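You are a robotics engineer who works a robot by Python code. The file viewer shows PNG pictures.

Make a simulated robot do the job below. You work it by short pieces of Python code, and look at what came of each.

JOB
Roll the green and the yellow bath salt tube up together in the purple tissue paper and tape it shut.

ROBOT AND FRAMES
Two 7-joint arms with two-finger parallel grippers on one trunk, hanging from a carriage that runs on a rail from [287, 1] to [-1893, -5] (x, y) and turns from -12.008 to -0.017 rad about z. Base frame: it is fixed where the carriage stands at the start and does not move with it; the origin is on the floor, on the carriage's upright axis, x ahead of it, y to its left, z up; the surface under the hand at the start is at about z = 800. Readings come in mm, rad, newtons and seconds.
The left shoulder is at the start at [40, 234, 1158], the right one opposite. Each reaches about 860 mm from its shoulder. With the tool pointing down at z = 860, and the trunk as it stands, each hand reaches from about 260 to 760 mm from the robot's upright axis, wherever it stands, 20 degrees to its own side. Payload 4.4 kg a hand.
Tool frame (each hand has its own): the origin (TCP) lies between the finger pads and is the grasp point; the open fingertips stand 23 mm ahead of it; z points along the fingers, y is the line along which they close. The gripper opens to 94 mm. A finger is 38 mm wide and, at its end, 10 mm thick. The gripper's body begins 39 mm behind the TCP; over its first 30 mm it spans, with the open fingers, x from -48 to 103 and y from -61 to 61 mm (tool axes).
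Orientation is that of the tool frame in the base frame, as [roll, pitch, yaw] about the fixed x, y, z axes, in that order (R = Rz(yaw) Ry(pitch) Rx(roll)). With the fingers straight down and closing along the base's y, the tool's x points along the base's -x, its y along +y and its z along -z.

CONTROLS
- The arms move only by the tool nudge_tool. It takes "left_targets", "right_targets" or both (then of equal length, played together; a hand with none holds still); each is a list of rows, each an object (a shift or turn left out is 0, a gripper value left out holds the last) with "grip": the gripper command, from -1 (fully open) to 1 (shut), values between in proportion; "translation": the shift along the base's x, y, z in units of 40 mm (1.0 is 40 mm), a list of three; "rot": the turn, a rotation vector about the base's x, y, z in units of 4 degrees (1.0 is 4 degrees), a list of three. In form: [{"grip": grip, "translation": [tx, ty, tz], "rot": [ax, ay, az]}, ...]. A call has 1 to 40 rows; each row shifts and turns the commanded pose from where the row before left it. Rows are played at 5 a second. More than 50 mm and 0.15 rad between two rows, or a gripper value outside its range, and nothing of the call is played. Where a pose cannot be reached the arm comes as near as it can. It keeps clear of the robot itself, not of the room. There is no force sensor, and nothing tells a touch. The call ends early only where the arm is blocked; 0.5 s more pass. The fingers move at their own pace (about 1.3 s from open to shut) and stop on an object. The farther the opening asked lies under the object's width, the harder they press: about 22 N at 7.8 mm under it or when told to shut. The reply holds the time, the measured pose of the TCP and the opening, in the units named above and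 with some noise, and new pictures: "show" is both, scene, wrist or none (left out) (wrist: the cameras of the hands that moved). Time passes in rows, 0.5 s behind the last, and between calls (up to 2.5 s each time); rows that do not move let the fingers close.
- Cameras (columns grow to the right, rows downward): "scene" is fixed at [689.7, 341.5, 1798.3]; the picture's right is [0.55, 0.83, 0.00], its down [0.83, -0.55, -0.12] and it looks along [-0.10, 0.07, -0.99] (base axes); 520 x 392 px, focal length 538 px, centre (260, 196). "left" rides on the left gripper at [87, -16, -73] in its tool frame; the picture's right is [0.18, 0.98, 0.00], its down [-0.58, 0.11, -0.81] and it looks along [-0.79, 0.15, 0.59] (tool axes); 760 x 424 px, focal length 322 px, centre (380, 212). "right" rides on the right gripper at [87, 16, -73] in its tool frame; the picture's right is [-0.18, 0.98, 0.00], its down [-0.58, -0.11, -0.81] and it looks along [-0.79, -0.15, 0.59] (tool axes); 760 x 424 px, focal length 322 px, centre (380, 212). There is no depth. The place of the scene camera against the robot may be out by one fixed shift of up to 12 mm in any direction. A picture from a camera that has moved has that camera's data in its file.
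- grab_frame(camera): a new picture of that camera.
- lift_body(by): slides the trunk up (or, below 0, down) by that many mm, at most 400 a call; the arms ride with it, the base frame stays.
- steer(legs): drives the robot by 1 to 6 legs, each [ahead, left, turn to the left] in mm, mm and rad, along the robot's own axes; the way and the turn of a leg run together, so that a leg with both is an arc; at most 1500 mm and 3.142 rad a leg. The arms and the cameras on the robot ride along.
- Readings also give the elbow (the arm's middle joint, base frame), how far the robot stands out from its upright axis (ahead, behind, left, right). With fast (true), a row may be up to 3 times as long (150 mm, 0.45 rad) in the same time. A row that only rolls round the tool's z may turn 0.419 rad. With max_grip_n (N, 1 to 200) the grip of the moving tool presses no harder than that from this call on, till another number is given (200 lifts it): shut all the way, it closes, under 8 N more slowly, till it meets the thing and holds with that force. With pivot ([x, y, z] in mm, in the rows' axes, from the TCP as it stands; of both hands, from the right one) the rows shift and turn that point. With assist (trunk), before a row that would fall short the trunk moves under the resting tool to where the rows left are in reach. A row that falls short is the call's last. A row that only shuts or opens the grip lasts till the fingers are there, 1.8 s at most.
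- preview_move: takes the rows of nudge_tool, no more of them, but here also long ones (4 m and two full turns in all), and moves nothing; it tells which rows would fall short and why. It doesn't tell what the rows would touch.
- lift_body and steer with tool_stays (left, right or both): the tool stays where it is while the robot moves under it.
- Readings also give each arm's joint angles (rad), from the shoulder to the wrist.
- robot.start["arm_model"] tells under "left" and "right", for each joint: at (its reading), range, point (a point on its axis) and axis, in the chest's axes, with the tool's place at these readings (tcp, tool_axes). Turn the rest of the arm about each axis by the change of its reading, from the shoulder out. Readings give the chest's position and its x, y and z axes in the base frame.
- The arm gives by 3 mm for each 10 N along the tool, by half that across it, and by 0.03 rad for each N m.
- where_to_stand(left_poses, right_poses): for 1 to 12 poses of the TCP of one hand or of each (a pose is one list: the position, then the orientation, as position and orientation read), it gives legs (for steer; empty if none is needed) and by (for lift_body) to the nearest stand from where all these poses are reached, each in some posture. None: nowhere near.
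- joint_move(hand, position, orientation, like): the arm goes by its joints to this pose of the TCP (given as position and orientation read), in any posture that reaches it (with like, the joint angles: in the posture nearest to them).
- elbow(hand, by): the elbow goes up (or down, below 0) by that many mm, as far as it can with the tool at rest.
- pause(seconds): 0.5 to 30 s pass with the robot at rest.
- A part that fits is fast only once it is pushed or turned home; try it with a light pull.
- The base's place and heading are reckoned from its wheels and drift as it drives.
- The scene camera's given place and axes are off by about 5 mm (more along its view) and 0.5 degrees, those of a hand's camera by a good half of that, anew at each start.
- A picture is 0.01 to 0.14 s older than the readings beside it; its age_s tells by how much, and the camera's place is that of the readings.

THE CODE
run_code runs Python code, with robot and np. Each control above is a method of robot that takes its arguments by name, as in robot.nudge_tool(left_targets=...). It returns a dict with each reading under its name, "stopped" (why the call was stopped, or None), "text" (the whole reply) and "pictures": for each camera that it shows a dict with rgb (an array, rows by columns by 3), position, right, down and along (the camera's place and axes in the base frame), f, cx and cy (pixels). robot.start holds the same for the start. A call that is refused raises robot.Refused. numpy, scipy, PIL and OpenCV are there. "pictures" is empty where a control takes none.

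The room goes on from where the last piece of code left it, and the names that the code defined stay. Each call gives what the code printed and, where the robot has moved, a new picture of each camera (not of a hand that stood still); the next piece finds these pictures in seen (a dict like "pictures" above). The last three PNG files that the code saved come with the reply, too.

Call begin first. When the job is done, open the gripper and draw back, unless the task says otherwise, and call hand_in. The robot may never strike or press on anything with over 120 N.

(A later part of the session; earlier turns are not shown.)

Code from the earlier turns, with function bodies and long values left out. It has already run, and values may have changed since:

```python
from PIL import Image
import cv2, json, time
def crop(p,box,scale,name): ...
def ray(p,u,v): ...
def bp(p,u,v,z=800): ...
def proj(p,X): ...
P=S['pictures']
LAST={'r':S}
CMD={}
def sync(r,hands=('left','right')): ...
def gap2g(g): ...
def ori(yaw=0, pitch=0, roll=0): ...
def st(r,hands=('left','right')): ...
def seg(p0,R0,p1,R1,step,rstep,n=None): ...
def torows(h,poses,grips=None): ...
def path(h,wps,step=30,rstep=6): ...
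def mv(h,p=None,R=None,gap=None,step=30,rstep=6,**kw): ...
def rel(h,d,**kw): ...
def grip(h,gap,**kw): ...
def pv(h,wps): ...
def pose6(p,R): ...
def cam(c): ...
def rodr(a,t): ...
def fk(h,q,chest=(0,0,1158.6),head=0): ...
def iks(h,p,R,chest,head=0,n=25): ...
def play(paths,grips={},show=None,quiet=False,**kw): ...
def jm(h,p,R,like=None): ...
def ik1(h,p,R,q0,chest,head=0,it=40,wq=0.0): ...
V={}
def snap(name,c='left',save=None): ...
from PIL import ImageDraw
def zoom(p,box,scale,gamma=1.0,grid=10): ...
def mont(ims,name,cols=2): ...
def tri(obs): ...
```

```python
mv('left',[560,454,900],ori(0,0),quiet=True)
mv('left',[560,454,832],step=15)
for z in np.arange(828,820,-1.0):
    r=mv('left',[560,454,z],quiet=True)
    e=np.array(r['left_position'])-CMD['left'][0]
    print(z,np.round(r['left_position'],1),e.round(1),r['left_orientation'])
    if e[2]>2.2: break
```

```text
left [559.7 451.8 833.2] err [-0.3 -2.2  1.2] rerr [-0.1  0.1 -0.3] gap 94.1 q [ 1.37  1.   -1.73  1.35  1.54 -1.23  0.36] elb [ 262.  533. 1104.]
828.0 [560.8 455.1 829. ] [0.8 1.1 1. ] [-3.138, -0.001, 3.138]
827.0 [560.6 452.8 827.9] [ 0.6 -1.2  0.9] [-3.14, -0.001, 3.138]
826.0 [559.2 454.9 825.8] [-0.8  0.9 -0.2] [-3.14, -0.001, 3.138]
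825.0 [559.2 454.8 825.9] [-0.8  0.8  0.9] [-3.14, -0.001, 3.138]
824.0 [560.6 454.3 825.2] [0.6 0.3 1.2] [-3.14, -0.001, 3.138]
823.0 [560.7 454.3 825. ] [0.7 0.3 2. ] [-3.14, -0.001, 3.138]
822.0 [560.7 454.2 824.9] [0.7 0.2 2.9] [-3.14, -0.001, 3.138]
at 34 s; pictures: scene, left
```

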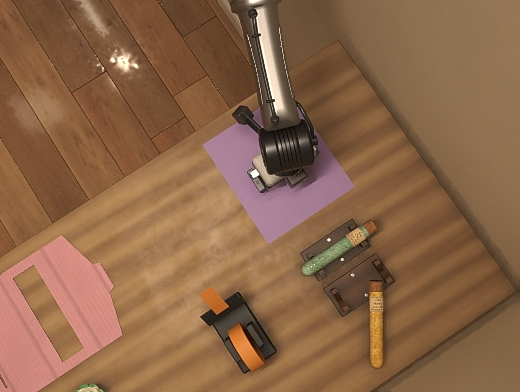

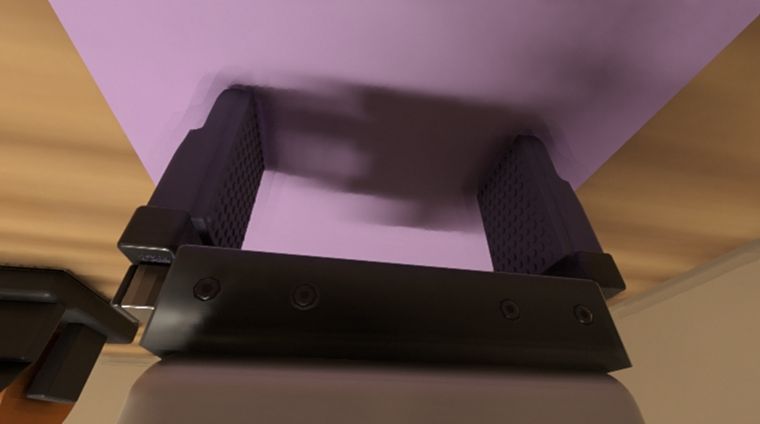

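```python
mv('left',[560,454,823.5],quiet=True)
mv('left',[535,454,823.5],step=4)
```

```text
left [533.2 456.3 824.1] err [-1.8  2.3  0.6] rerr [-0.1  0.1 -0.2] gap 94.1 q [ 1.39  1.06 -1.78  1.45  1.52 -1.19  0.4 ] elb [ 244.  547. 1110.]
at 36 s; pictures: scene, left
```

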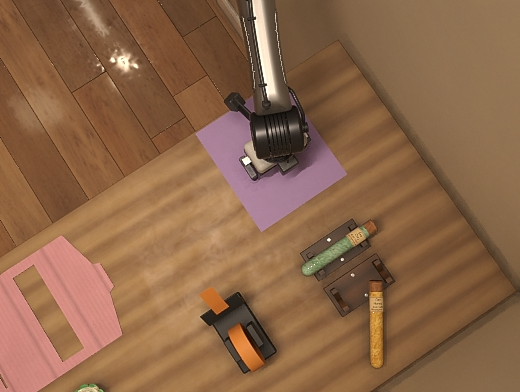

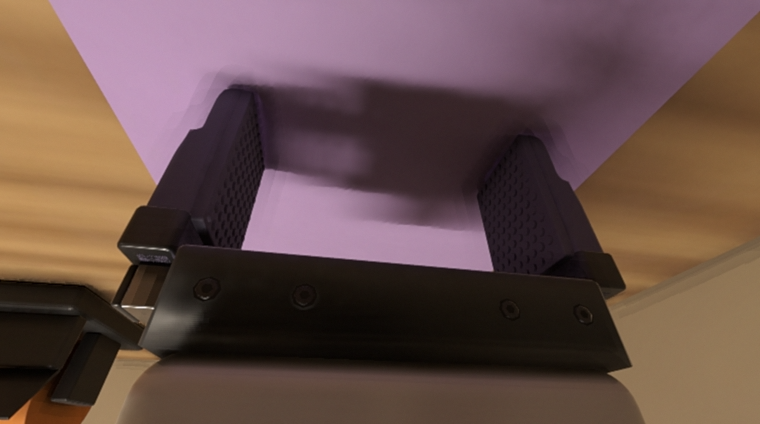

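```python
mv('left',[488,454,823.3],step=5)
mv('left',[488,454,880],step=15,quiet=True)
mv('left',[420,330,850],ori(70,0))
def show(p,name,gamma=0.8,scale=1.5):
    a=(255*(p['rgb']/255.)**gamma).astype(np.uint8); im=Image.fromarray(a).rotate(180); im.resize((int(im.width*scale),int(im.height*scale)),Image.BICUBIC).save(name)
snap('droop1'); show(V['droop1'],'a.png')
```

```text
left [487.6 452.4 824.5] err [-0.4 -1.6  1.2] rerr [-0.1  0.1 -0.2] gap 94.1 q [ 1.38  1.18 -1.78  1.64  1.46 -1.18  0.49] elb [ 209.  568. 1114.]
left [418.1 329.6 851.2] err [-1.9 -0.4  1.2] rerr [0.2 0.  0.2] gap 94.1 q [ 1.36  1.16 -1.75  2.06  1.31 -1.29  2.18] elb [ 210.  564. 1111.]
at 43 s; pictures: scene, left, a.png
```

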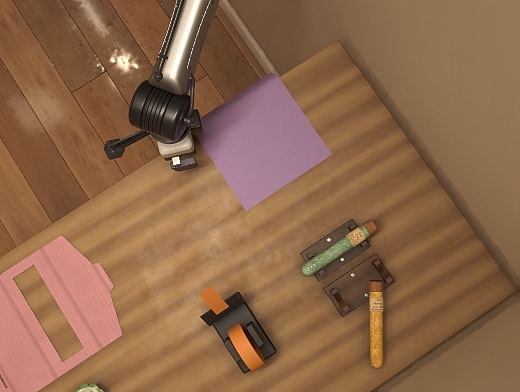

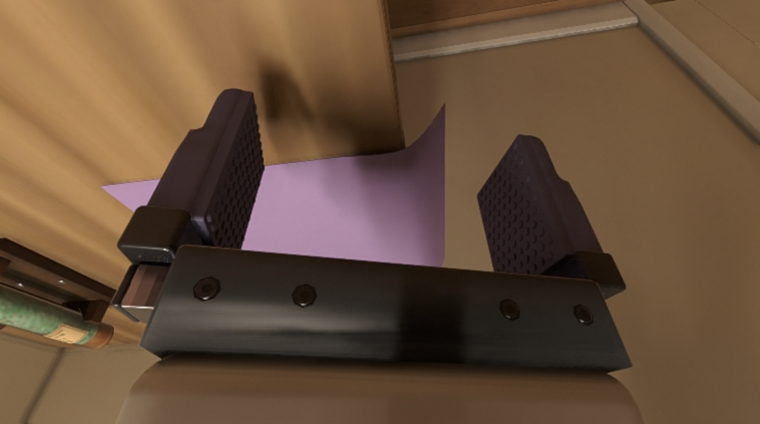

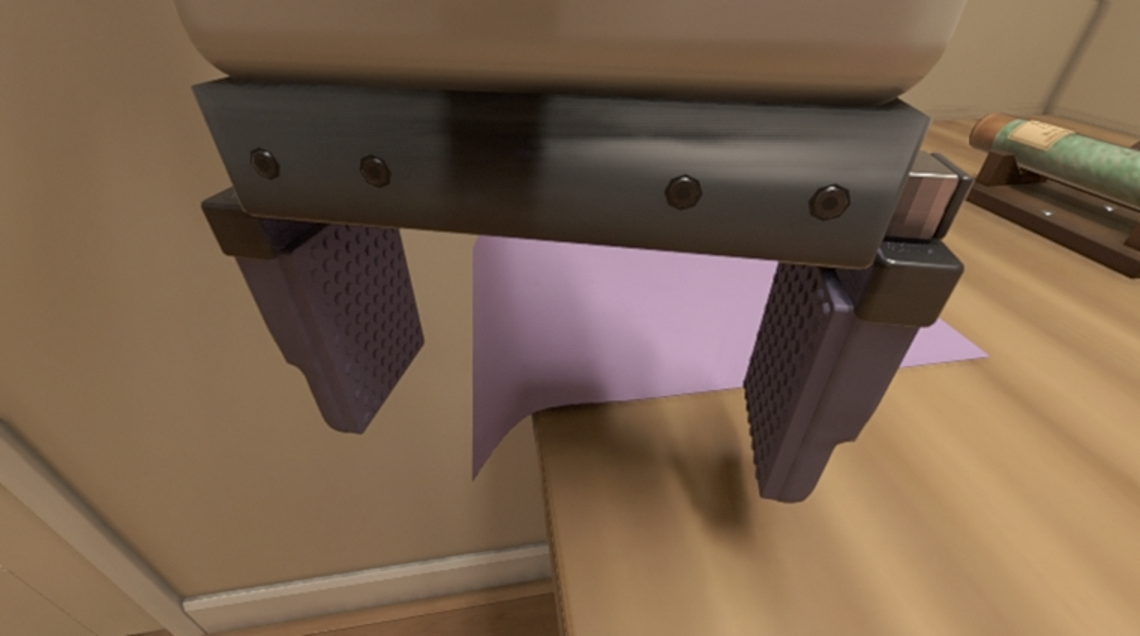

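```python
def bpy_(p,u,v,y):
    o,d=ray(p,u,v); return o+d*(y-o[1])/d[1]
def bpx_(p,u,v,x):
    o,d=ray(p,u,v); return o+d*(x-o[0])/d[0]
p=V['droop1']
for uv in [(445,103),(436,120),(425,135),(415,144),(405,149),(390,152),(350,157),(102,186)]: print(uv,bpy_(p,*uv,357).round(1),bp(p,*uv,801).round(1))
for uv in [(405,148),(392,60),(385,0)]: print('edge',bp(p,*uv,800).round(1))
zoom(p,(370,85,470,185),9,0.8).save('a.png')
mv('left',[400,300,840],ori(80,0,25))
snap('droop2'); show(V['droop2'],'b.png')
```

```text
(445, 103) [384.6 357.  767.1] [388.6 332.1 801. ]
(436, 120) [391.1 357.  780.9] [392.8 340.8 801. ]
(425, 135) [398.  357.  791.9] [398.3 349.  801. ]
(415, 144) [403.7 357.  797.8] [403.6 354.1 801. ]
(405, 149) [409.  357.  800.6] [409.  356.6 801. ]
(390, 152) [416.8 357.  801.5] [416.9 357.4 801. ]
(350, 157) [438.1 357.  801.6] [438.3 357.6 801. ]
(102, 186) [588.1 357.  800.7] [587.7 356.7 801. ]
edge [409.  356.9 800. ]
edge [409.4 309.2 800. ]
edge [409.  287.6 800. ]
left [399.  300.3 841.8] err [-1.   0.3  1.8] rerr [ 0.  -0.3  0.1] gap 94.1 q [ 1.35  0.93 -1.85  2.13  1.08 -1.69  2.68] elb [ 280.  517. 1096.]
at 44 s; pictures: scene, left, a.png, b.png
```

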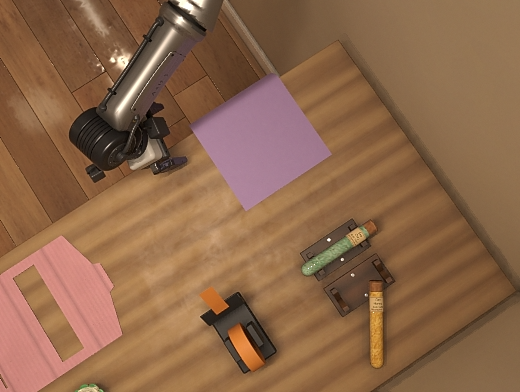

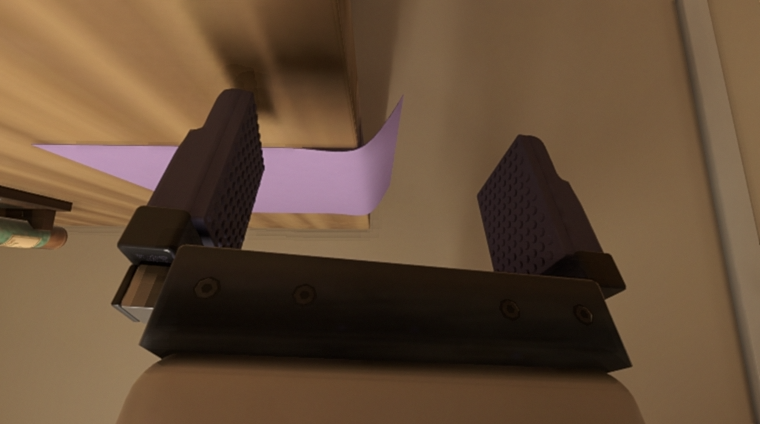

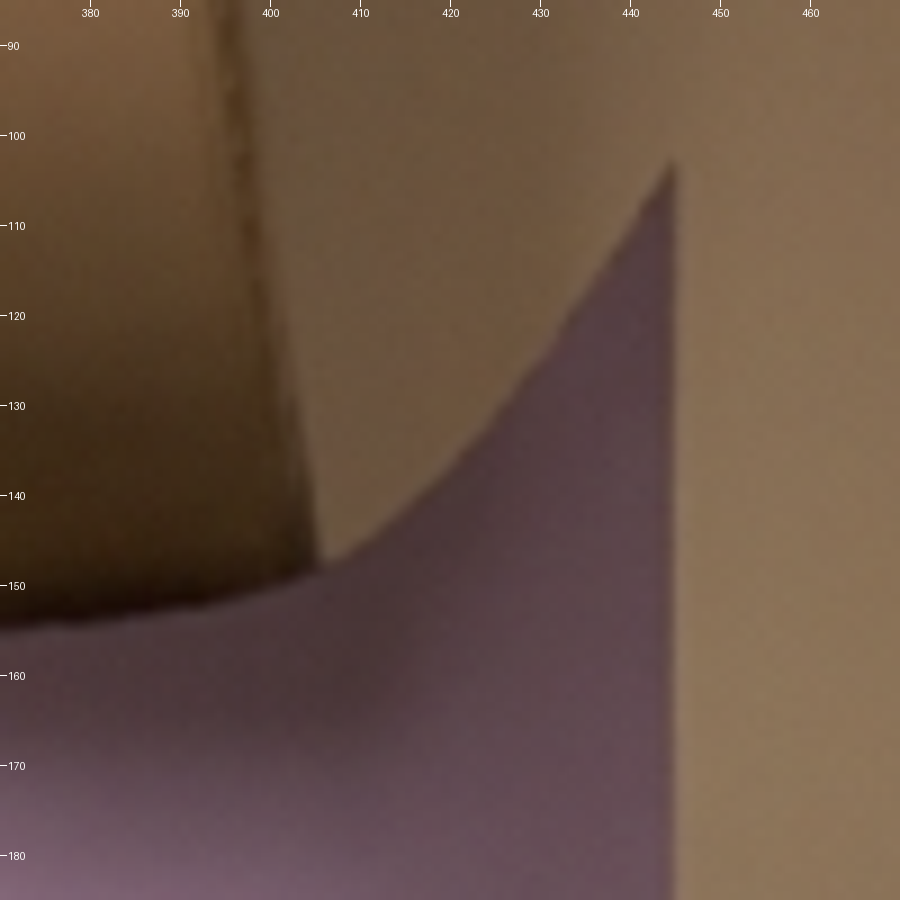

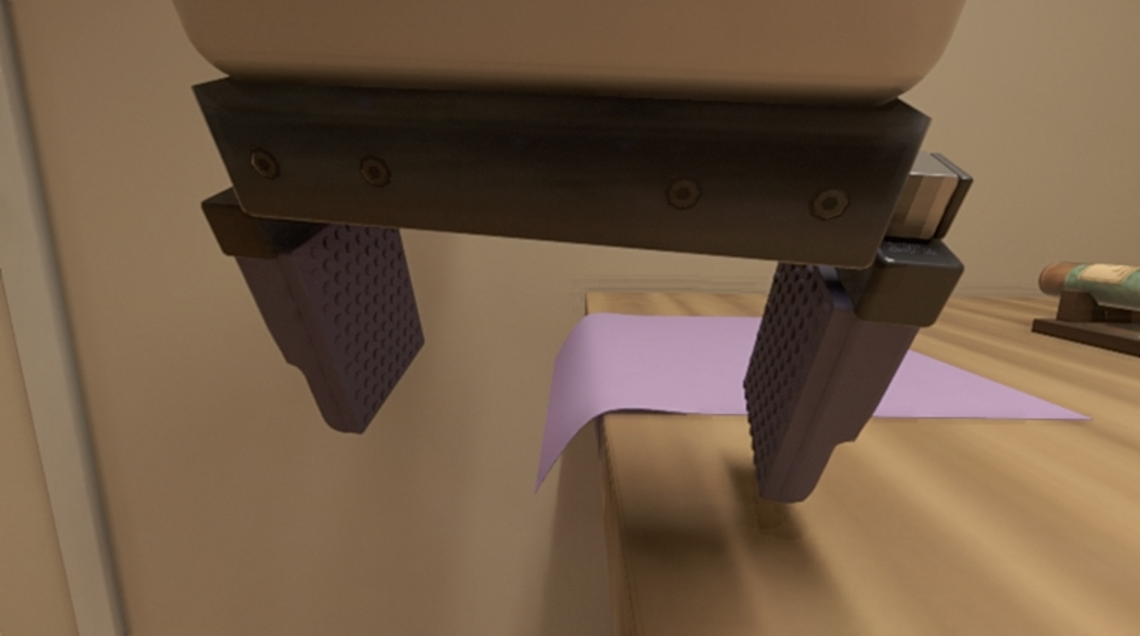

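```python
def best(h,p,R,chest,head,n=8):
    o=iks(h,p,R,chest,head,n=n)
    return o[0] if o else None
def table(yc,chest,head):
    poses=[('left',[400,yc,810],ori(90,-60)),('left',[560,yc,850],ori(90,35)),('left',[500,yc+40,850],ori(-90,0,-30)),('left',[680,232,912],ori(90,-37)),
           ('right',[400,yc,810],ori(90,-60)),('right',[560,yc,850],ori(90,35)),('right',[500,yc-40,850],ori(90,0,30)),('right',[500,yc-150,840],ori(90,0,35)),('right',[680,232,912],ori(90,-37)),('right',[500,yc,850],ori(90,0,0))]
    out=[]
    for h,p,R in poses:
        b=best(h,p,R,chest,head); out.append('--' if b is None else '%.2f(%d)'%(b[0],b[2][3][1]))
    print(yc,chest,head,out)
table(220,(50,0,1158),0)
table(220,(150,0,1158),0)
table(420,(100,0,1158),0.6)
table(420,(150,0,1200),0.8)
table(350,(100,0,1158),0.6)
```

```text
220 (50, 0, 1158) 0 ['0.12(519)', '0.41(407)', '0.60(554)', '0.59(451)', '0.13(-104)', '--', '0.36(-191)', '0.76(-337)', '--', '0.08(-87)']
220 (150, 0, 1158) 0 ['--', '0.29(474)', '0.29(570)', '0.40(516)', '0.06(-79)', '--', '0.42(-212)', '0.46(-347)', '0.08(-86)', '0.07(-85)']
420 (100, 0, 1158) 0.6 ['0.48(526)', '--', '0.75(534)', '0.45(411)', '--', '--', '0.60(-22)', '0.61(-133)', '0.27(-93)', '0.20(117)']
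420 (150, 0, 1200) 0.8 ['0.28(420)', '--', '0.41(474)', '0.27(397)', '0.04(191)', '0.10(115)', '0.61(50)', '0.45(-133)', '0.46(-40)', '0.30(98)']
350 (100, 0, 1158) 0.6 ['0.38(340)', '0.06(356)', '0.35(482)', '0.44(403)', '0.03(27)', '0.43(45)', '0.63(-50)', '0.43(-197)', '0.37(-46)', '0.44(27)']
at 44 s; pictures: none, as the robot has not moved
```

```python
def clear(h,z=900): 
    p=CMD[h][0].copy(); p[2]=z; return mv(h,p,quiet=True,step=20)
clear('left',890)
mv('left',[480,454,880],ori(0,0),quiet=True)
mv('left',[480,454,830],step=15,quiet=True)
mv('left',[480,454,823.3],step=3)
mv('left',[499,454,823.3],step=4)
clear('left',880)
mv('left',[400,310,850],ori(80,0,20))
snap('droop3'); show(V['droop3'],'b.png')
```

```text
left [477.8 455.1 825.7] err [-2.2  1.1  2.4] rerr [ 0.1 -0.4 -0.1] gap 94.1 q [ 1.35  1.19 -1.78  1.66  1.44 -1.16  0.51] elb [ 201.  571. 1118.]
left [498.4 455.1 824.9] err [-0.6  1.1  1.6] rerr [ 0.1 -0.2 -0. ] gap 94.1 q [ 1.34  1.14 -1.76  1.59  1.46 -1.17  0.48] elb [ 218.  562. 1115.]
left [398.8 310.7 851. ] err [-1.2  0.7  1. ] rerr [0.2 0.2 0. ] gap 94.1 q [ 1.35  1.   -1.79  2.15  1.12 -1.64  2.61] elb [ 259.  535. 1100.]
at 56 s; pictures: scene, left, b.png
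```

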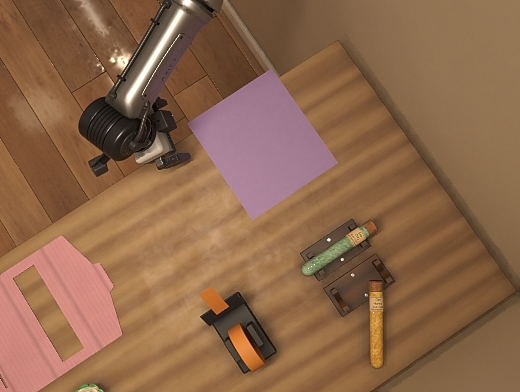

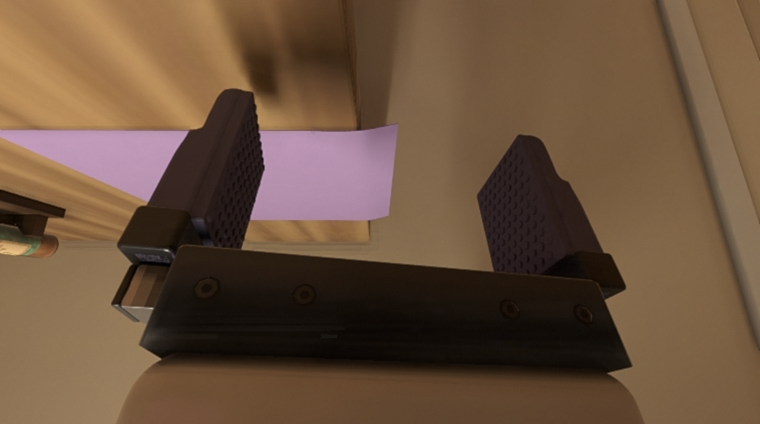

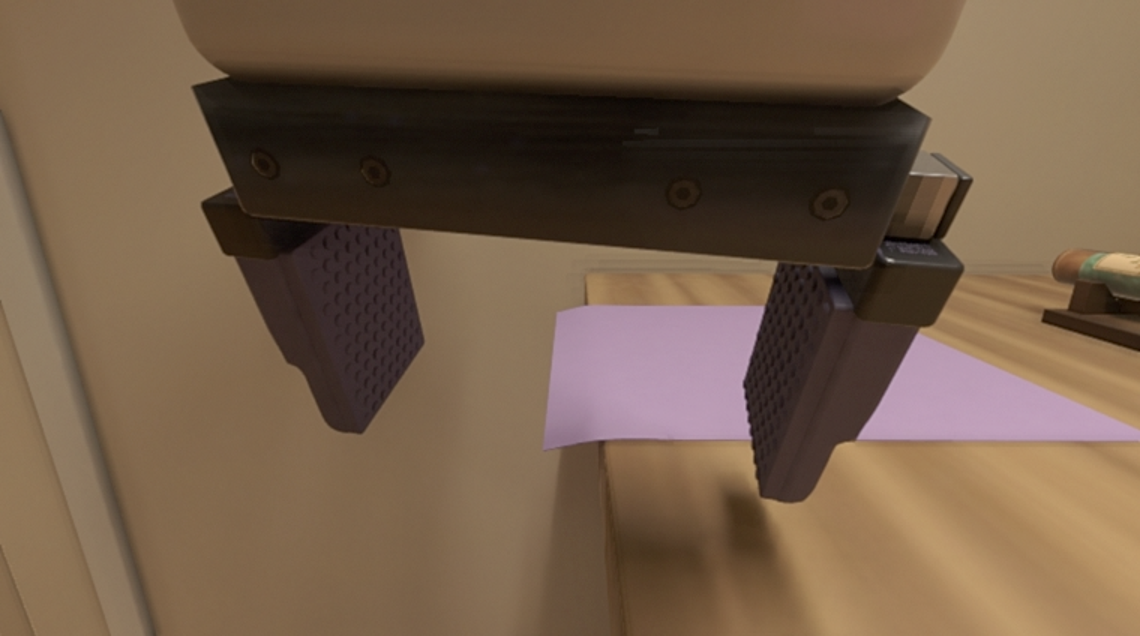

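```python
p=V['droop3']; print(bpy_(p,398,124,357).round(1),bpy_(p,388,215,549).round(1))
def tcp(T,R,d=23): return np.array(T,float)-d*R.apply([0,0,1])
def tipof(h): return CMD[h][0]+23*CMD[h][1].apply([0,0,1])
Rp=ori(90,-55)
pv('left',[([350,385,880],Rp),(tcp([404,385,803],Rp),Rp)])
mv('left',[350,385,880],Rp,gap=50)
mv('left',tcp([404,385,803],Rp,55),step=15)
mv('left',tcp([404,385,803],Rp),step=8)
snap('pin1'); show(V['pin1'],'b.png')
```

```text
[388.3 357.  794.8] [387.5 549.  793.4]
left hand would fall short: row 1 (row 1: joint 4, 7 at its end (1 is at the shoulder); short by 17.0 mm and 0.192 rad; another posture of the arm reaches the last pose; with assist the robot looks for a place from which the rows are in reach)
left [358.  372.9 877.2] err [  8.  -12.1  -2.8] rerr [ 4.1 10.1  0.1] gap 50.1 q [ 1.11  1.54 -1.8   2.47  0.13 -0.98  3.02] elb [  74.  610. 1132.]
t: 58.6
left_position: [358.0, 372.9, 877.2]
left_orientation: [-2.358, 0.071, -1.575]
left_finger_gap: 50.1
left_joint angles: [1.114, 1.539, -1.796, 2.473, 0.126, -0.984, 3.021]
left_elbow: [74.5, 610.4, 1131.5]
left hand out of reach, approached as far as the arm can: row 10 (row 10: joint 4, 7 at its end (1 is at the shoulder); short by 8.0 mm and 0.087 rad)
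right_position: [429.5, -151.6, 1070.6]
right_orientation: [-3.141, 0.001, -3.141]
right_finger_gap: 94.0
right_joint angles: [1.655, 0.73, -1.433, 2.096, -1.417, 1.707, -1.761]
right_elbow: [337.5, -459.0, 1184.2]
left joints allow a turn about the tool's z of: [5.934, 0.0]
trunk travel left (down, up): [-372.0, 398.0]
robot x, y, heading: [0.7, -3.8, -0.002]
stands out: [477.0, 94.0, 678.0, 531.0]
chest position: [-0.2, 0.9, 1155.0]
chest axes: [[1.0, 0.0, 0.0], [0.0, 1.0, 0.0], [0.0, 0.0, 1.0]]
Traceback (most recent call last):
  File "code18", line 7, in <module>
    mv('left',[350,385,880],Rp,gap=50)
    ~~^^^^^^^^^^^^^^^^^^^^^^^^^^^^^^^^
  File "code2", line 55, in mv
    return play({h:path(h,[(p,R)],step,rstep)},{} if gap is None else {h:gap2g(gap)},**kw)
  File "code3", line 48, in play
    st(r,paths.keys()); print(r['text']); sync(r,paths.keys()); raise RuntimeError('stopped')
                                                                ^^^^^^^^^^^^^^^^^^^^^^^^^^^^^
RuntimeError: stopped
at 59 s; pictures: scene, left
```

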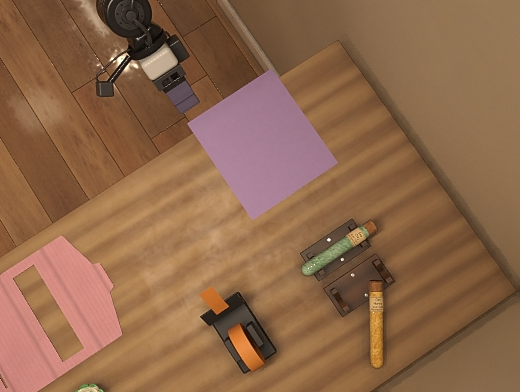

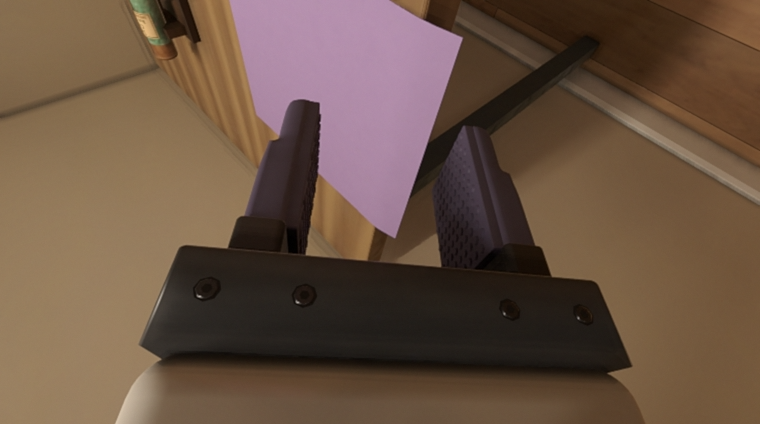

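```python
def check(paths):
    n=max(len(v) for v in paths.values()); k=int(np.ceil(n/40))
    a={}
    for h,v in paths.items():
        v=list(v)+[v[-1]]*(n-len(v)); idx=sorted(set(list(range(k-1,n,k))+[n-1]))[-40:]
        a[h+'_targets']=torows(h,[v[i] for i in idx])
    t=robot.preview_move(**a)['text']
    if 'short' in t and 'no row' not in t.lower(): 
        print('PREVIEW:',t); return False
    return True
def mv(h,p=None,R=None,gap=None,step=30,rstep=6,force=False,**kw):
    pa={h:path(h,[(p,R)],step,rstep)}
    if not force and not check(pa): raise RuntimeError('preview')
    return play(pa,{} if gap is None else {h:gap2g(gap)},**kw)
def go(h,wps,gap=None,step=30,rstep=6,force=False,**kw):
    pa={h:path(h,wps,step,rstep)}
    if not force and not check(pa): raise RuntimeError('preview')
    return play(pa,{} if gap is None else {h:gap2g(gap)},**kw)
def drive(ahead=0,left=0,turn=0,**kw):
    r=robot.steer(legs=[[ahead,left,turn]],**kw); LAST['r']=r; sync(r); print(r['robot x, y, heading'],r['stopped'],r['stands out']); st(r); return r
pv('left',[([450,385,900],ori(90,0))])
mv('left',[450,385,900],ori(90,0),force=True)
mv('left',[490,385,900],ori(0,0),force=True)
mv('left',[490,385,900],ori(-90,0),force=True)
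r=drive(-70)
```

```text
every row is in reach
left [450.3 383.1 899.3] err [ 0.3 -1.9 -0.7] rerr [0.3 0.  0. ] gap 50.1 q [ 1.37  1.23 -1.6   1.95  1.42 -1.4   2.31] elb [ 193.  575. 1121.]
left [490.5 384.  899.8] err [ 0.5 -1.  -0.2] rerr [ 0.1  0.1 -0.2] gap 50.1 q [ 1.4   1.14 -1.62  1.8   1.46 -1.39  0.68] elb [ 223.  562. 1125.]
left [489.8 384.3 898.6] err [-0.2 -0.7 -1.4] rerr [ 0.   0.  -0.3] gap 50.1 q [ 1.46  1.14 -1.68  1.81  1.47 -1.37 -0.89] elb [ 223.  561. 1130.]
[-69.6, -0.0, 0.001] None [544.0, 94.0, 634.0, 531.0]
left [420.2 383.7 899.3] err [0. 0. 0.] rerr [0. 0. 0.] gap 50.1 q [ 1.46  1.14 -1.68  1.81  1.47 -1.37 -0.89] elb [ 156.  560. 1128.]
right [ 359.8 -150.2 1071.4] err [0. 0. 0.] rerr [0. 0. 0.] gap 94.0 q [ 1.66  0.73 -1.43  2.09 -1.41  1.71 -1.76] elb [ 271. -462. 1184.]
at 69 s; pictures: scene, right, left
```

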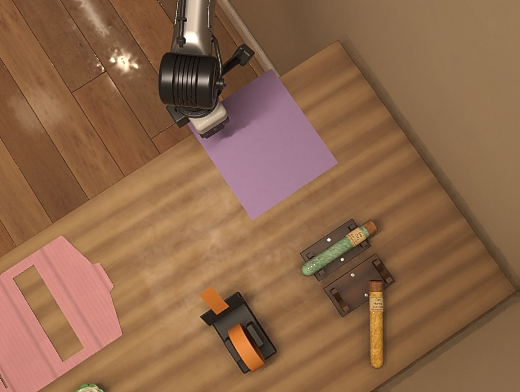

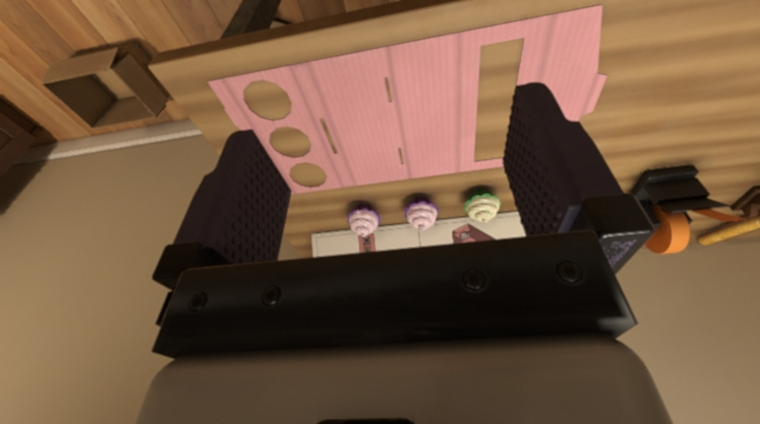

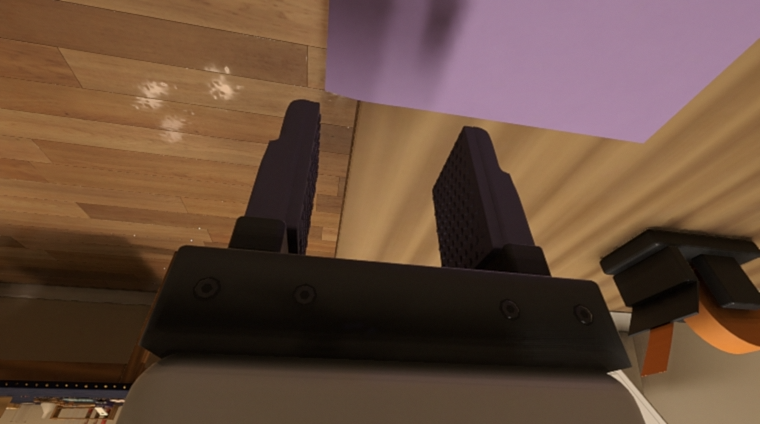

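```python
p=seen['left']
for uv in [(358,101),(337,250),(644,143),(326,91)]: print(bp(p,*uv,800).round(1))
Rp=ori(-90,-55)
mv('left',tcp([404,385,803],Rp,55)+[0,0,30],Rp)
mv('left',tcp([404,385,803],Rp,50),step=10)
mv('left',tcp([404,385,803],Rp),step=6)
snap('pin1'); show(V['pin1'],'b.png')
```

```text
[412.  351.9 800. ]
[413.4 165.5 800. ]
[611.6 354.7 800. ]
[392.5 355.2 800. ]
left [360.  384.6 863.6] err [ 1.1 -0.4 -0.9] rerr [ 0.1 -0.   0.1] gap 50.1 q [ 1.04  1.44 -1.7   2.27 -0.06 -0.83  0.06] elb [  37.  601. 1108.]
left [364.  384.2 830.1] err [ 1.  -0.8 -1.6] rerr [0.1 0.1 0.1] gap 50.1 q [ 0.98  1.39 -1.71  2.19 -0.16 -0.82  0.14] elb [  49.  596. 1096.]
left [386.5 385.6 815.2] err [ 1.3  0.6 -1. ] rerr [0.2 0.1 0.1] gap 50.1 q [ 1.01  1.33 -1.75  2.11 -0.17 -0.79  0.16] elb [  72.  590. 1084.]
at 74 s; pictures: scene, left, b.png
```

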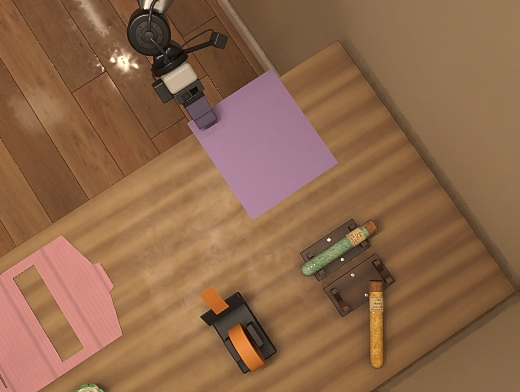

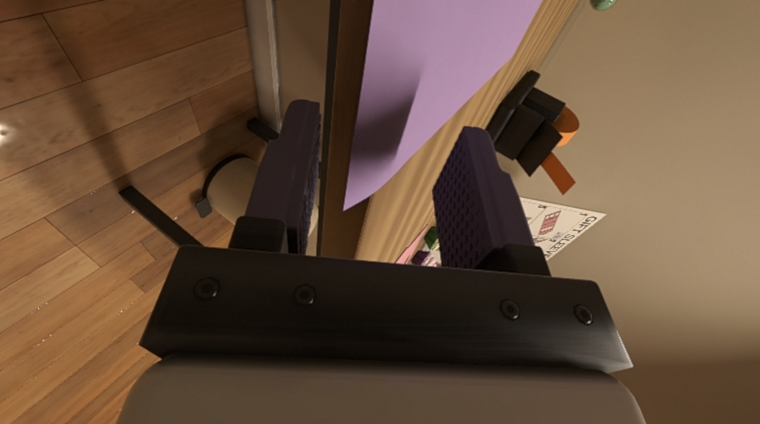

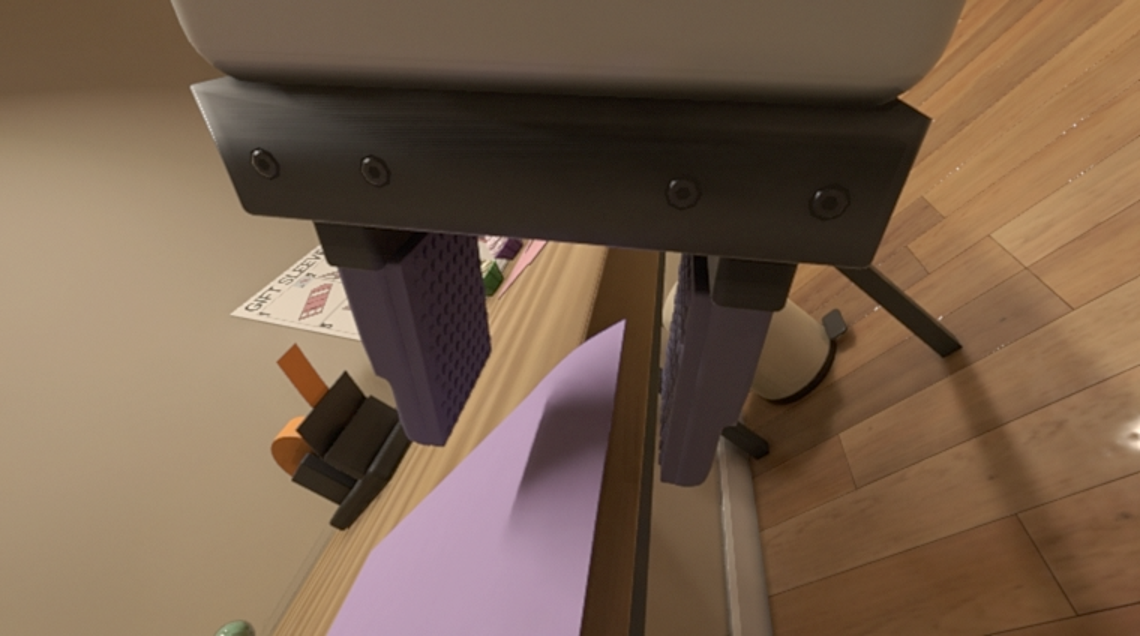

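```python
mv('left',tcp([406,385,803],Rp),step=6,quiet=True)
grip('left',0,max_grip_n=10)
snap('pin2'); show(V['pin2'],'a.png')
mv('left',tcp([425,385,850],ori(-90,-40)),ori(-90,-40),step=6,rstep=3)
snap('pin3'); show(V['pin3'],'b.png')
zoom(cam('scene'),(150,40,360,240),5).save('c.png')
```

```text
left [387.9 386.1 816.6] err [0.7 1.1 0.4] rerr [0.2 0.  0.2] gap 2.0 q [ 1.02  1.33 -1.74  2.1  -0.16 -0.79  0.15] elb [  71.  590. 1086.]
left [411.3 385.3 866.4] err [ 1.1  0.3 -1.2] rerr [0.1 0.1 0.1] gap 2.2 q [ 1.27  1.33 -1.74  2.11  0.56 -0.84 -0.35] elb [  85.  589. 1115.]
at 80 s; pictures: scene, left, a.png, b.png, c.png
```

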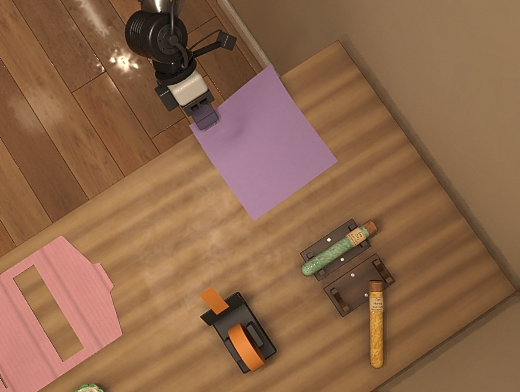

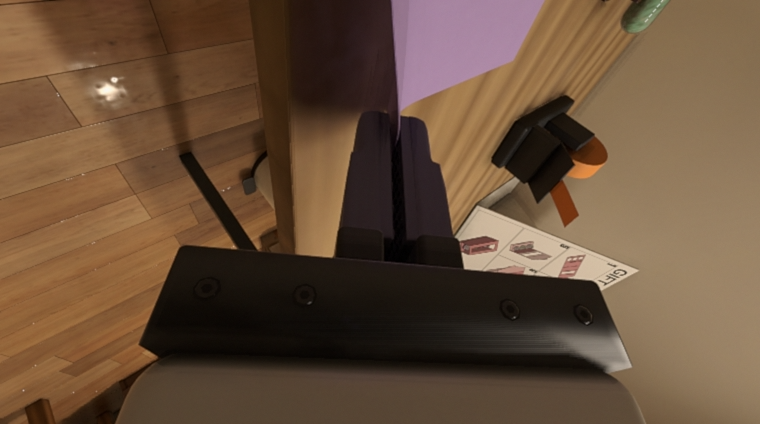

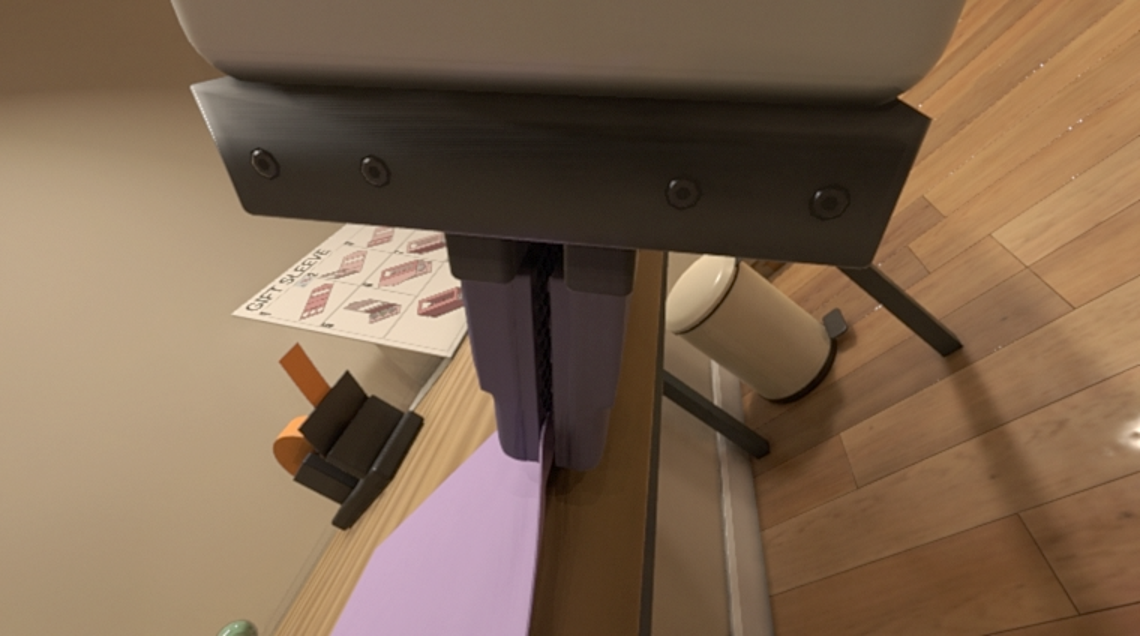

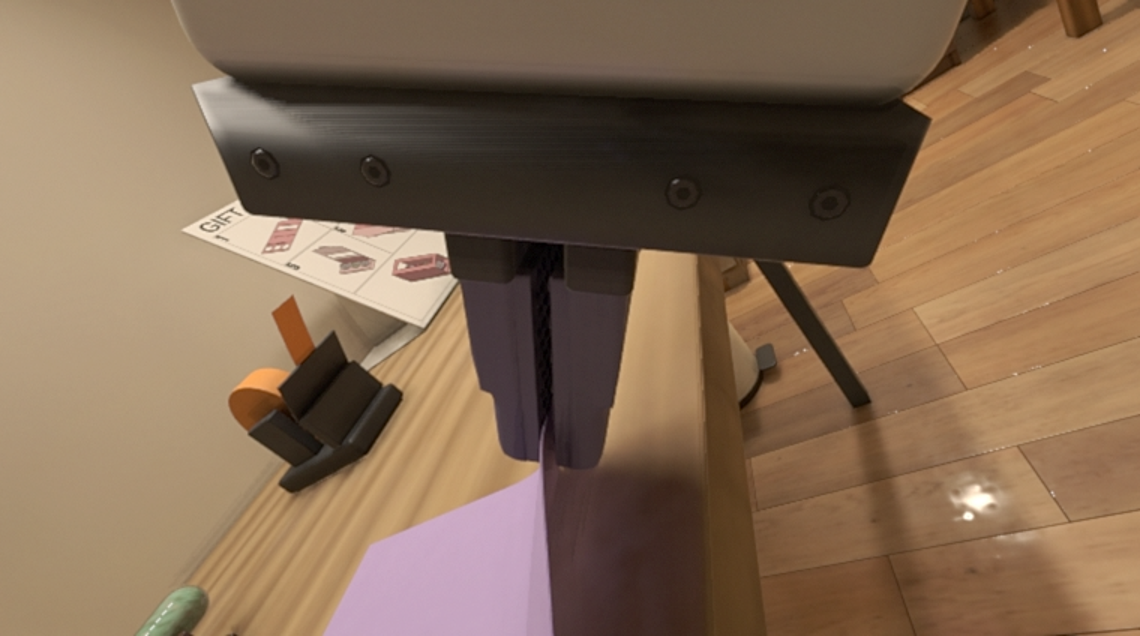

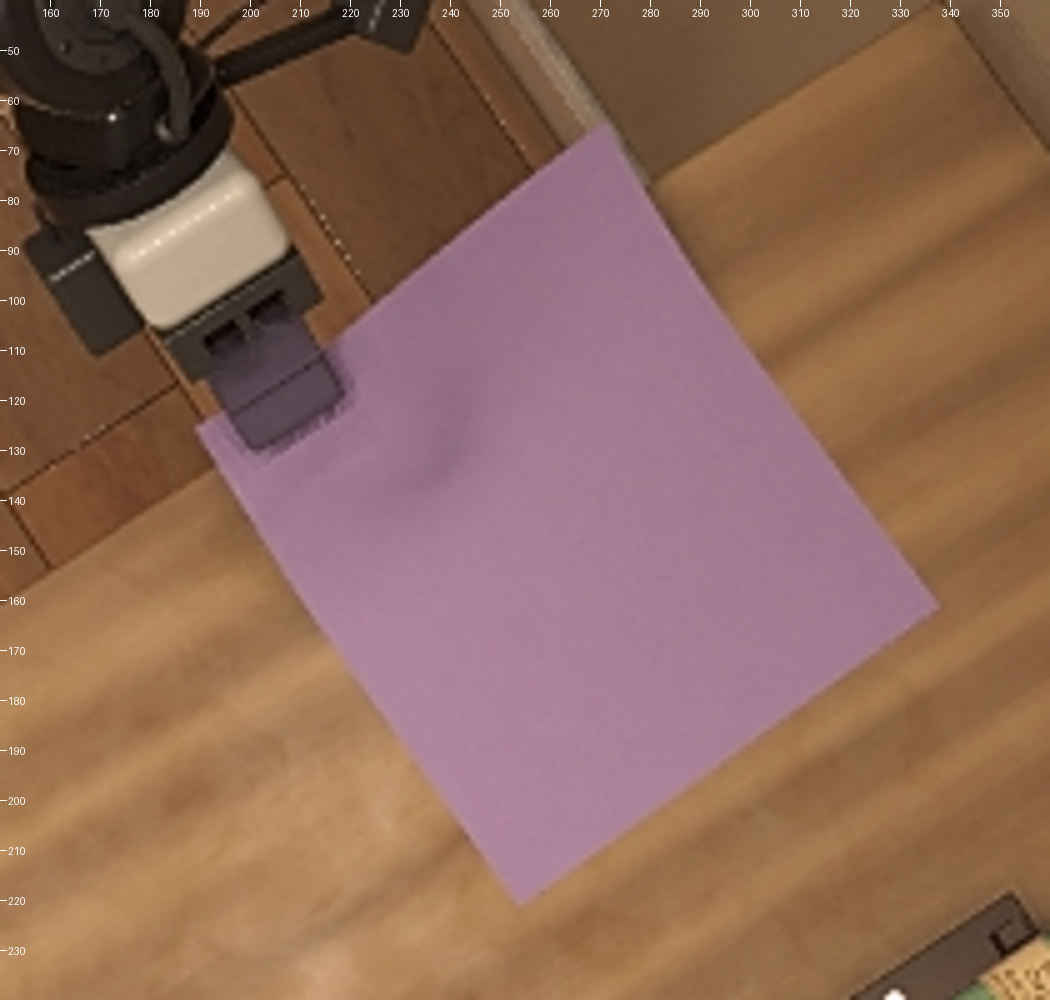

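```python
sc=seen['scene']
for z in (800,830,862): print(z,bp(sc,270.5,64,z).round(),bp(sc,189,125,z).round())
print(bp(sc,254,221).round(),bp(sc,338,161).round())
Ro=ori(90,0,32)
for o in iks('right',[480,190,845],Ro,(-70,0,1155),n=20): print(round(o[0],2),o[1].round(2),o[2][3].round())
print(LAST['r']['right_joint angles'])
```

```text
800 [389. 565. 800.] [403. 370. 800.]
830 [398. 559. 830.] [412. 369. 830.]
862 [408. 551. 862.] [421. 368. 862.]
[624. 372. 800.] [617. 566. 800.]
0.33 [ 1.19 -0.07 -1.48  1.06 -1.69  0.99  2.61] [ 316. -176. 1020.]
0.33 [ 1.16 -0.08 -1.42  1.06 -1.74  1.03  2.6 ] [ 312. -175. 1012.]
0.32 [ 1.34 -0.08 -1.74  1.06  1.72 -0.83 -0.54] [ 330. -174. 1065.]
0.3 [ 1.06 -0.1  -1.23  1.06  1.23 -1.15 -0.57] [ 297. -167.  983.]
0.29 [ 1.45 -0.11 -1.94  1.06 -1.19  0.7   2.56] [ 335. -165. 1098.]
0.29 [ 1.04 -0.11 -1.2   1.06 -1.94  1.16  2.56] [ 294. -165.  978.]
0.29 [ 1.03 -0.11 -1.18  1.06  1.18 -1.18 -0.59] [ 292. -163.  975.]
0.28 [ 1.02 -0.12 -1.16  1.06 -1.98  1.19  2.55] [ 290. -162.  973.]
0.28 [ 1.01 -0.12 -1.15  1.06  1.15 -1.2  -0.59] [ 289. -161.  971.]
0.26 [ 0.97 -0.14 -1.07  1.06  1.08 -1.24 -0.62] [ 282. -155.  961.]
0.26 [ 0.96 -0.15 -1.05  1.06  1.06 -1.25 -0.62] [ 280. -153.  958.]
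0.22 [ 1.59 -0.18 -2.21  1.06  2.38 -0.55 -0.76] [ 334. -141. 1141.]
0.03 [ 0.73 -0.37 -0.5   1.06  0.53 -1.51 -0.88] [221. -84. 918.]
0.03 [ 0.73 -0.37 -0.5   1.06  0.53 -1.51 -0.88] [221. -84. 918.]
[1.658, 0.73, -1.429, 2.096, -1.414, 1.709, -1.761]
at 80 s; pictures: none, as the robot has not moved
```

```python
mv('right',[430,50,950],ori(45,0,15))
mv('right',[450,190,900],Ro)
mv('right',[450,215,850],Ro,step=15)
snap('o1','right'); show(V['o1'],'a.png')
```

```text
right [431.8  46.9 950.2] err [ 1.8 -3.1  0.2] rerr [-0.1  0.   0.1] gap 94.0 q [ 1.4   0.28 -1.48  1.66 -1.68  1.37 -2.57] elb [ 335. -308. 1092.]
PREVIEW: right hand would fall short: row 5, 6, 7, 8 (row 5: joint 7 at its end (1 is at the shoulder); short by 10.0 mm and 0.052 rad; another posture of the arm reaches the last pose; with assist the robot looks for a place from which the rows are in reach)
Traceback (most recent call last):
  File "code23", line 3, in <module>
    mv('right',[450,190,900],Ro)
    ~~^^^^^^^^^^^^^^^^^^^^^^^^^^
  File "code19", line 14, in mv
    if not force and not check(pa): raise RuntimeError('preview')
                                    ^^^^^^^^^^^^^^^^^^^^^^^^^^^^^
RuntimeError: preview
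at 82 s; pictures: scene, right
```

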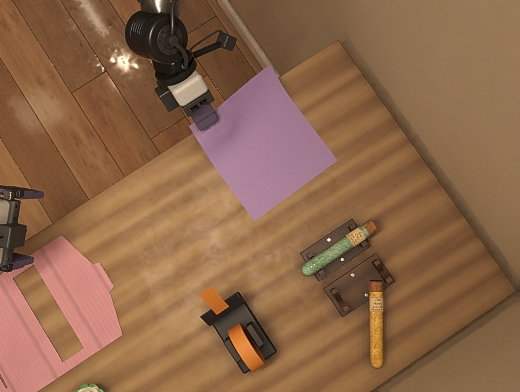

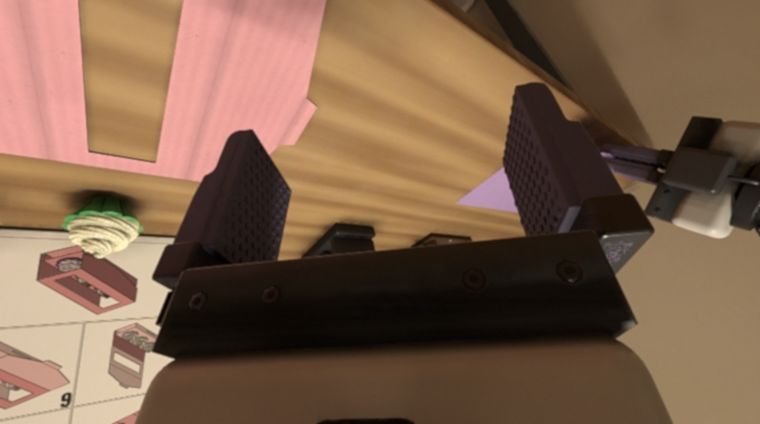

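```python
mv('right',[430,-30,1020],ori(45,0,15),quiet=True)
jm('right',[430,-20,1020],ori(70,0,25),[1.4,0.35,-1.5,1.7,1.5,-1.3,0.2])
mv('right',[450,190,900],Ro)
mv('right',[450,215,850],Ro,step=15)
snap('o1','right'); show(V['o1'],'a.png')
```

```text
right [ 430.   -20.3 1018.9] err [ 0.  -0.3 -1.1] rerr [-0.3 -0.1 -0. ] gap 94.0 q [ 1.46  0.51 -1.37  1.82  1.62 -1.32  0.07] elb [ 311. -392. 1117.]
right [450.5 190.2 903.1] err [0.5 0.2 3.1] rerr [-0.2 -0.1 -0.1] gap 94.0 q [ 1.27 -0.01 -1.48  1.29  1.42 -1.05 -0.33] elb [ 329. -200. 1048.]
right [450.  213.9 850.3] err [ 0.  -1.1  0.3] rerr [-0.2 -0.  -0. ] gap 94.0 q [ 1.2  -0.09 -1.52  1.14  1.4  -0.98 -0.4 ] elb [ 315. -169. 1022.]
at 92 s; pictures: scene, right, a.png
```

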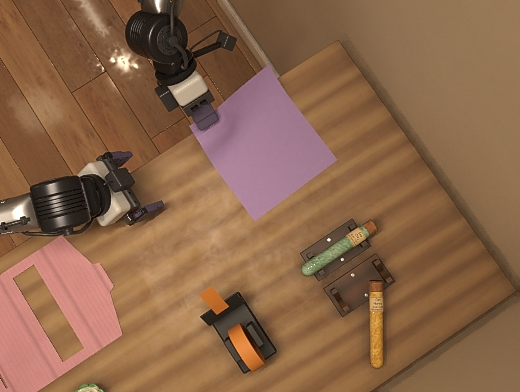

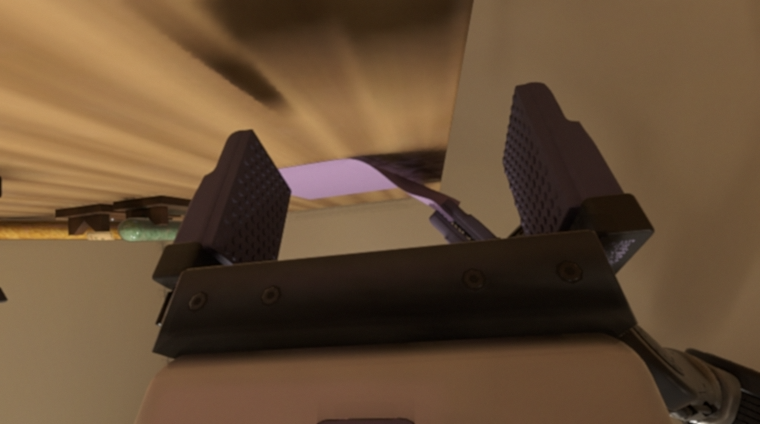

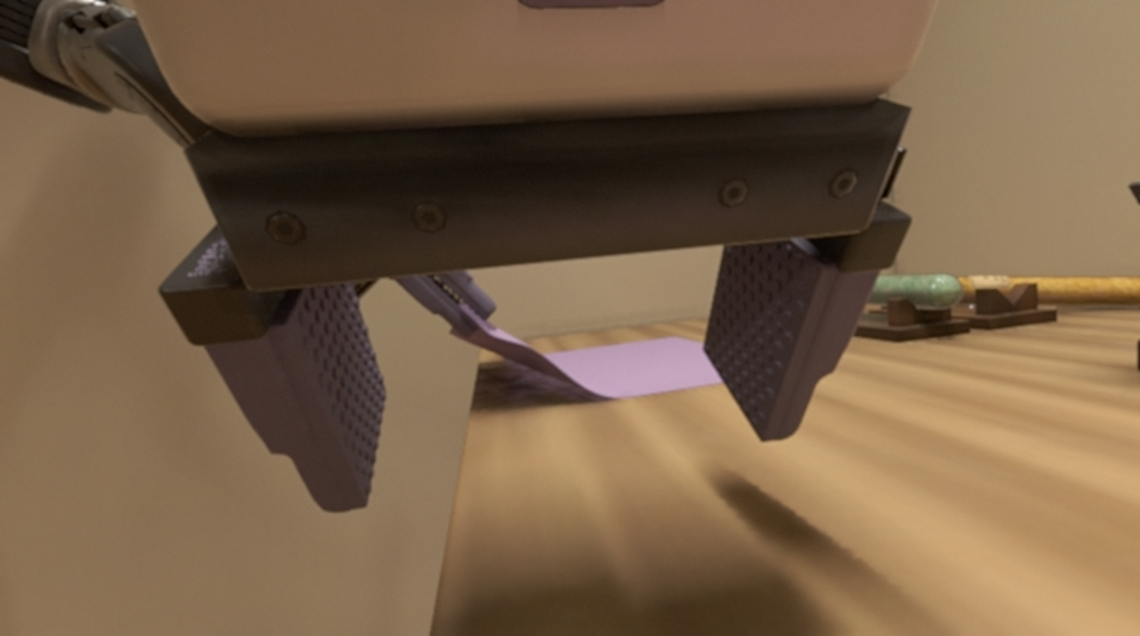

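```python
def level(p,center,half_w=90,half_h=45,scale=6,y=None,gamma=0.75,grid=10):
    # re-project a picture on the plane y=const as an upright x-z view with a mm grid
    cx,cz=center; xs=np.arange(cx-half_w,cx+half_w,1/scale); zs=np.arange(cz+half_h,cz-half_h,-1/scale)
    X,Z=np.meshgrid(xs,zs); Pn=np.stack([X,np.full_like(X,y),Z],-1).reshape(-1,3)
    uv=proj(p,Pn).reshape(X.shape+(2,)).astype(np.float32)-0.5
    a=(255*(p['rgb']/255.)**gamma).astype(np.uint8)
    im=Image.fromarray(cv2.remap(a,uv[...,0],uv[...,1],cv2.INTER_CUBIC)); d=ImageDraw.Draw(im)
    for x in range(int(np.ceil(xs[0]/grid))*grid,int(xs[-1]),grid):
        u=(x-xs[0])*scale; d.line([u,0,u,6],fill='white'); d.text((u-8,7),str(x),fill='white')
        for z in range(int(np.ceil(zs[-1]/grid))*grid,int(zs[0]),grid):
            v=(zs[0]-z)*scale; d.ellipse([u-1,v-1,u+1,v+1],fill=(0,255,255))
    for z in range(int(np.ceil(zs[-1]/grid))*grid,int(zs[0]),grid):
        v=(zs[0]-z)*scale; d.line([0,v,6,v],fill='white'); d.text((8,v-5),str(z),fill='white')
    return im
mont([level(V['o1'],(470,835),y=357),level(V['o1'],(470,835),y=549)],'a.png',1)
```

```text
at 92 s; pictures: a.png
```

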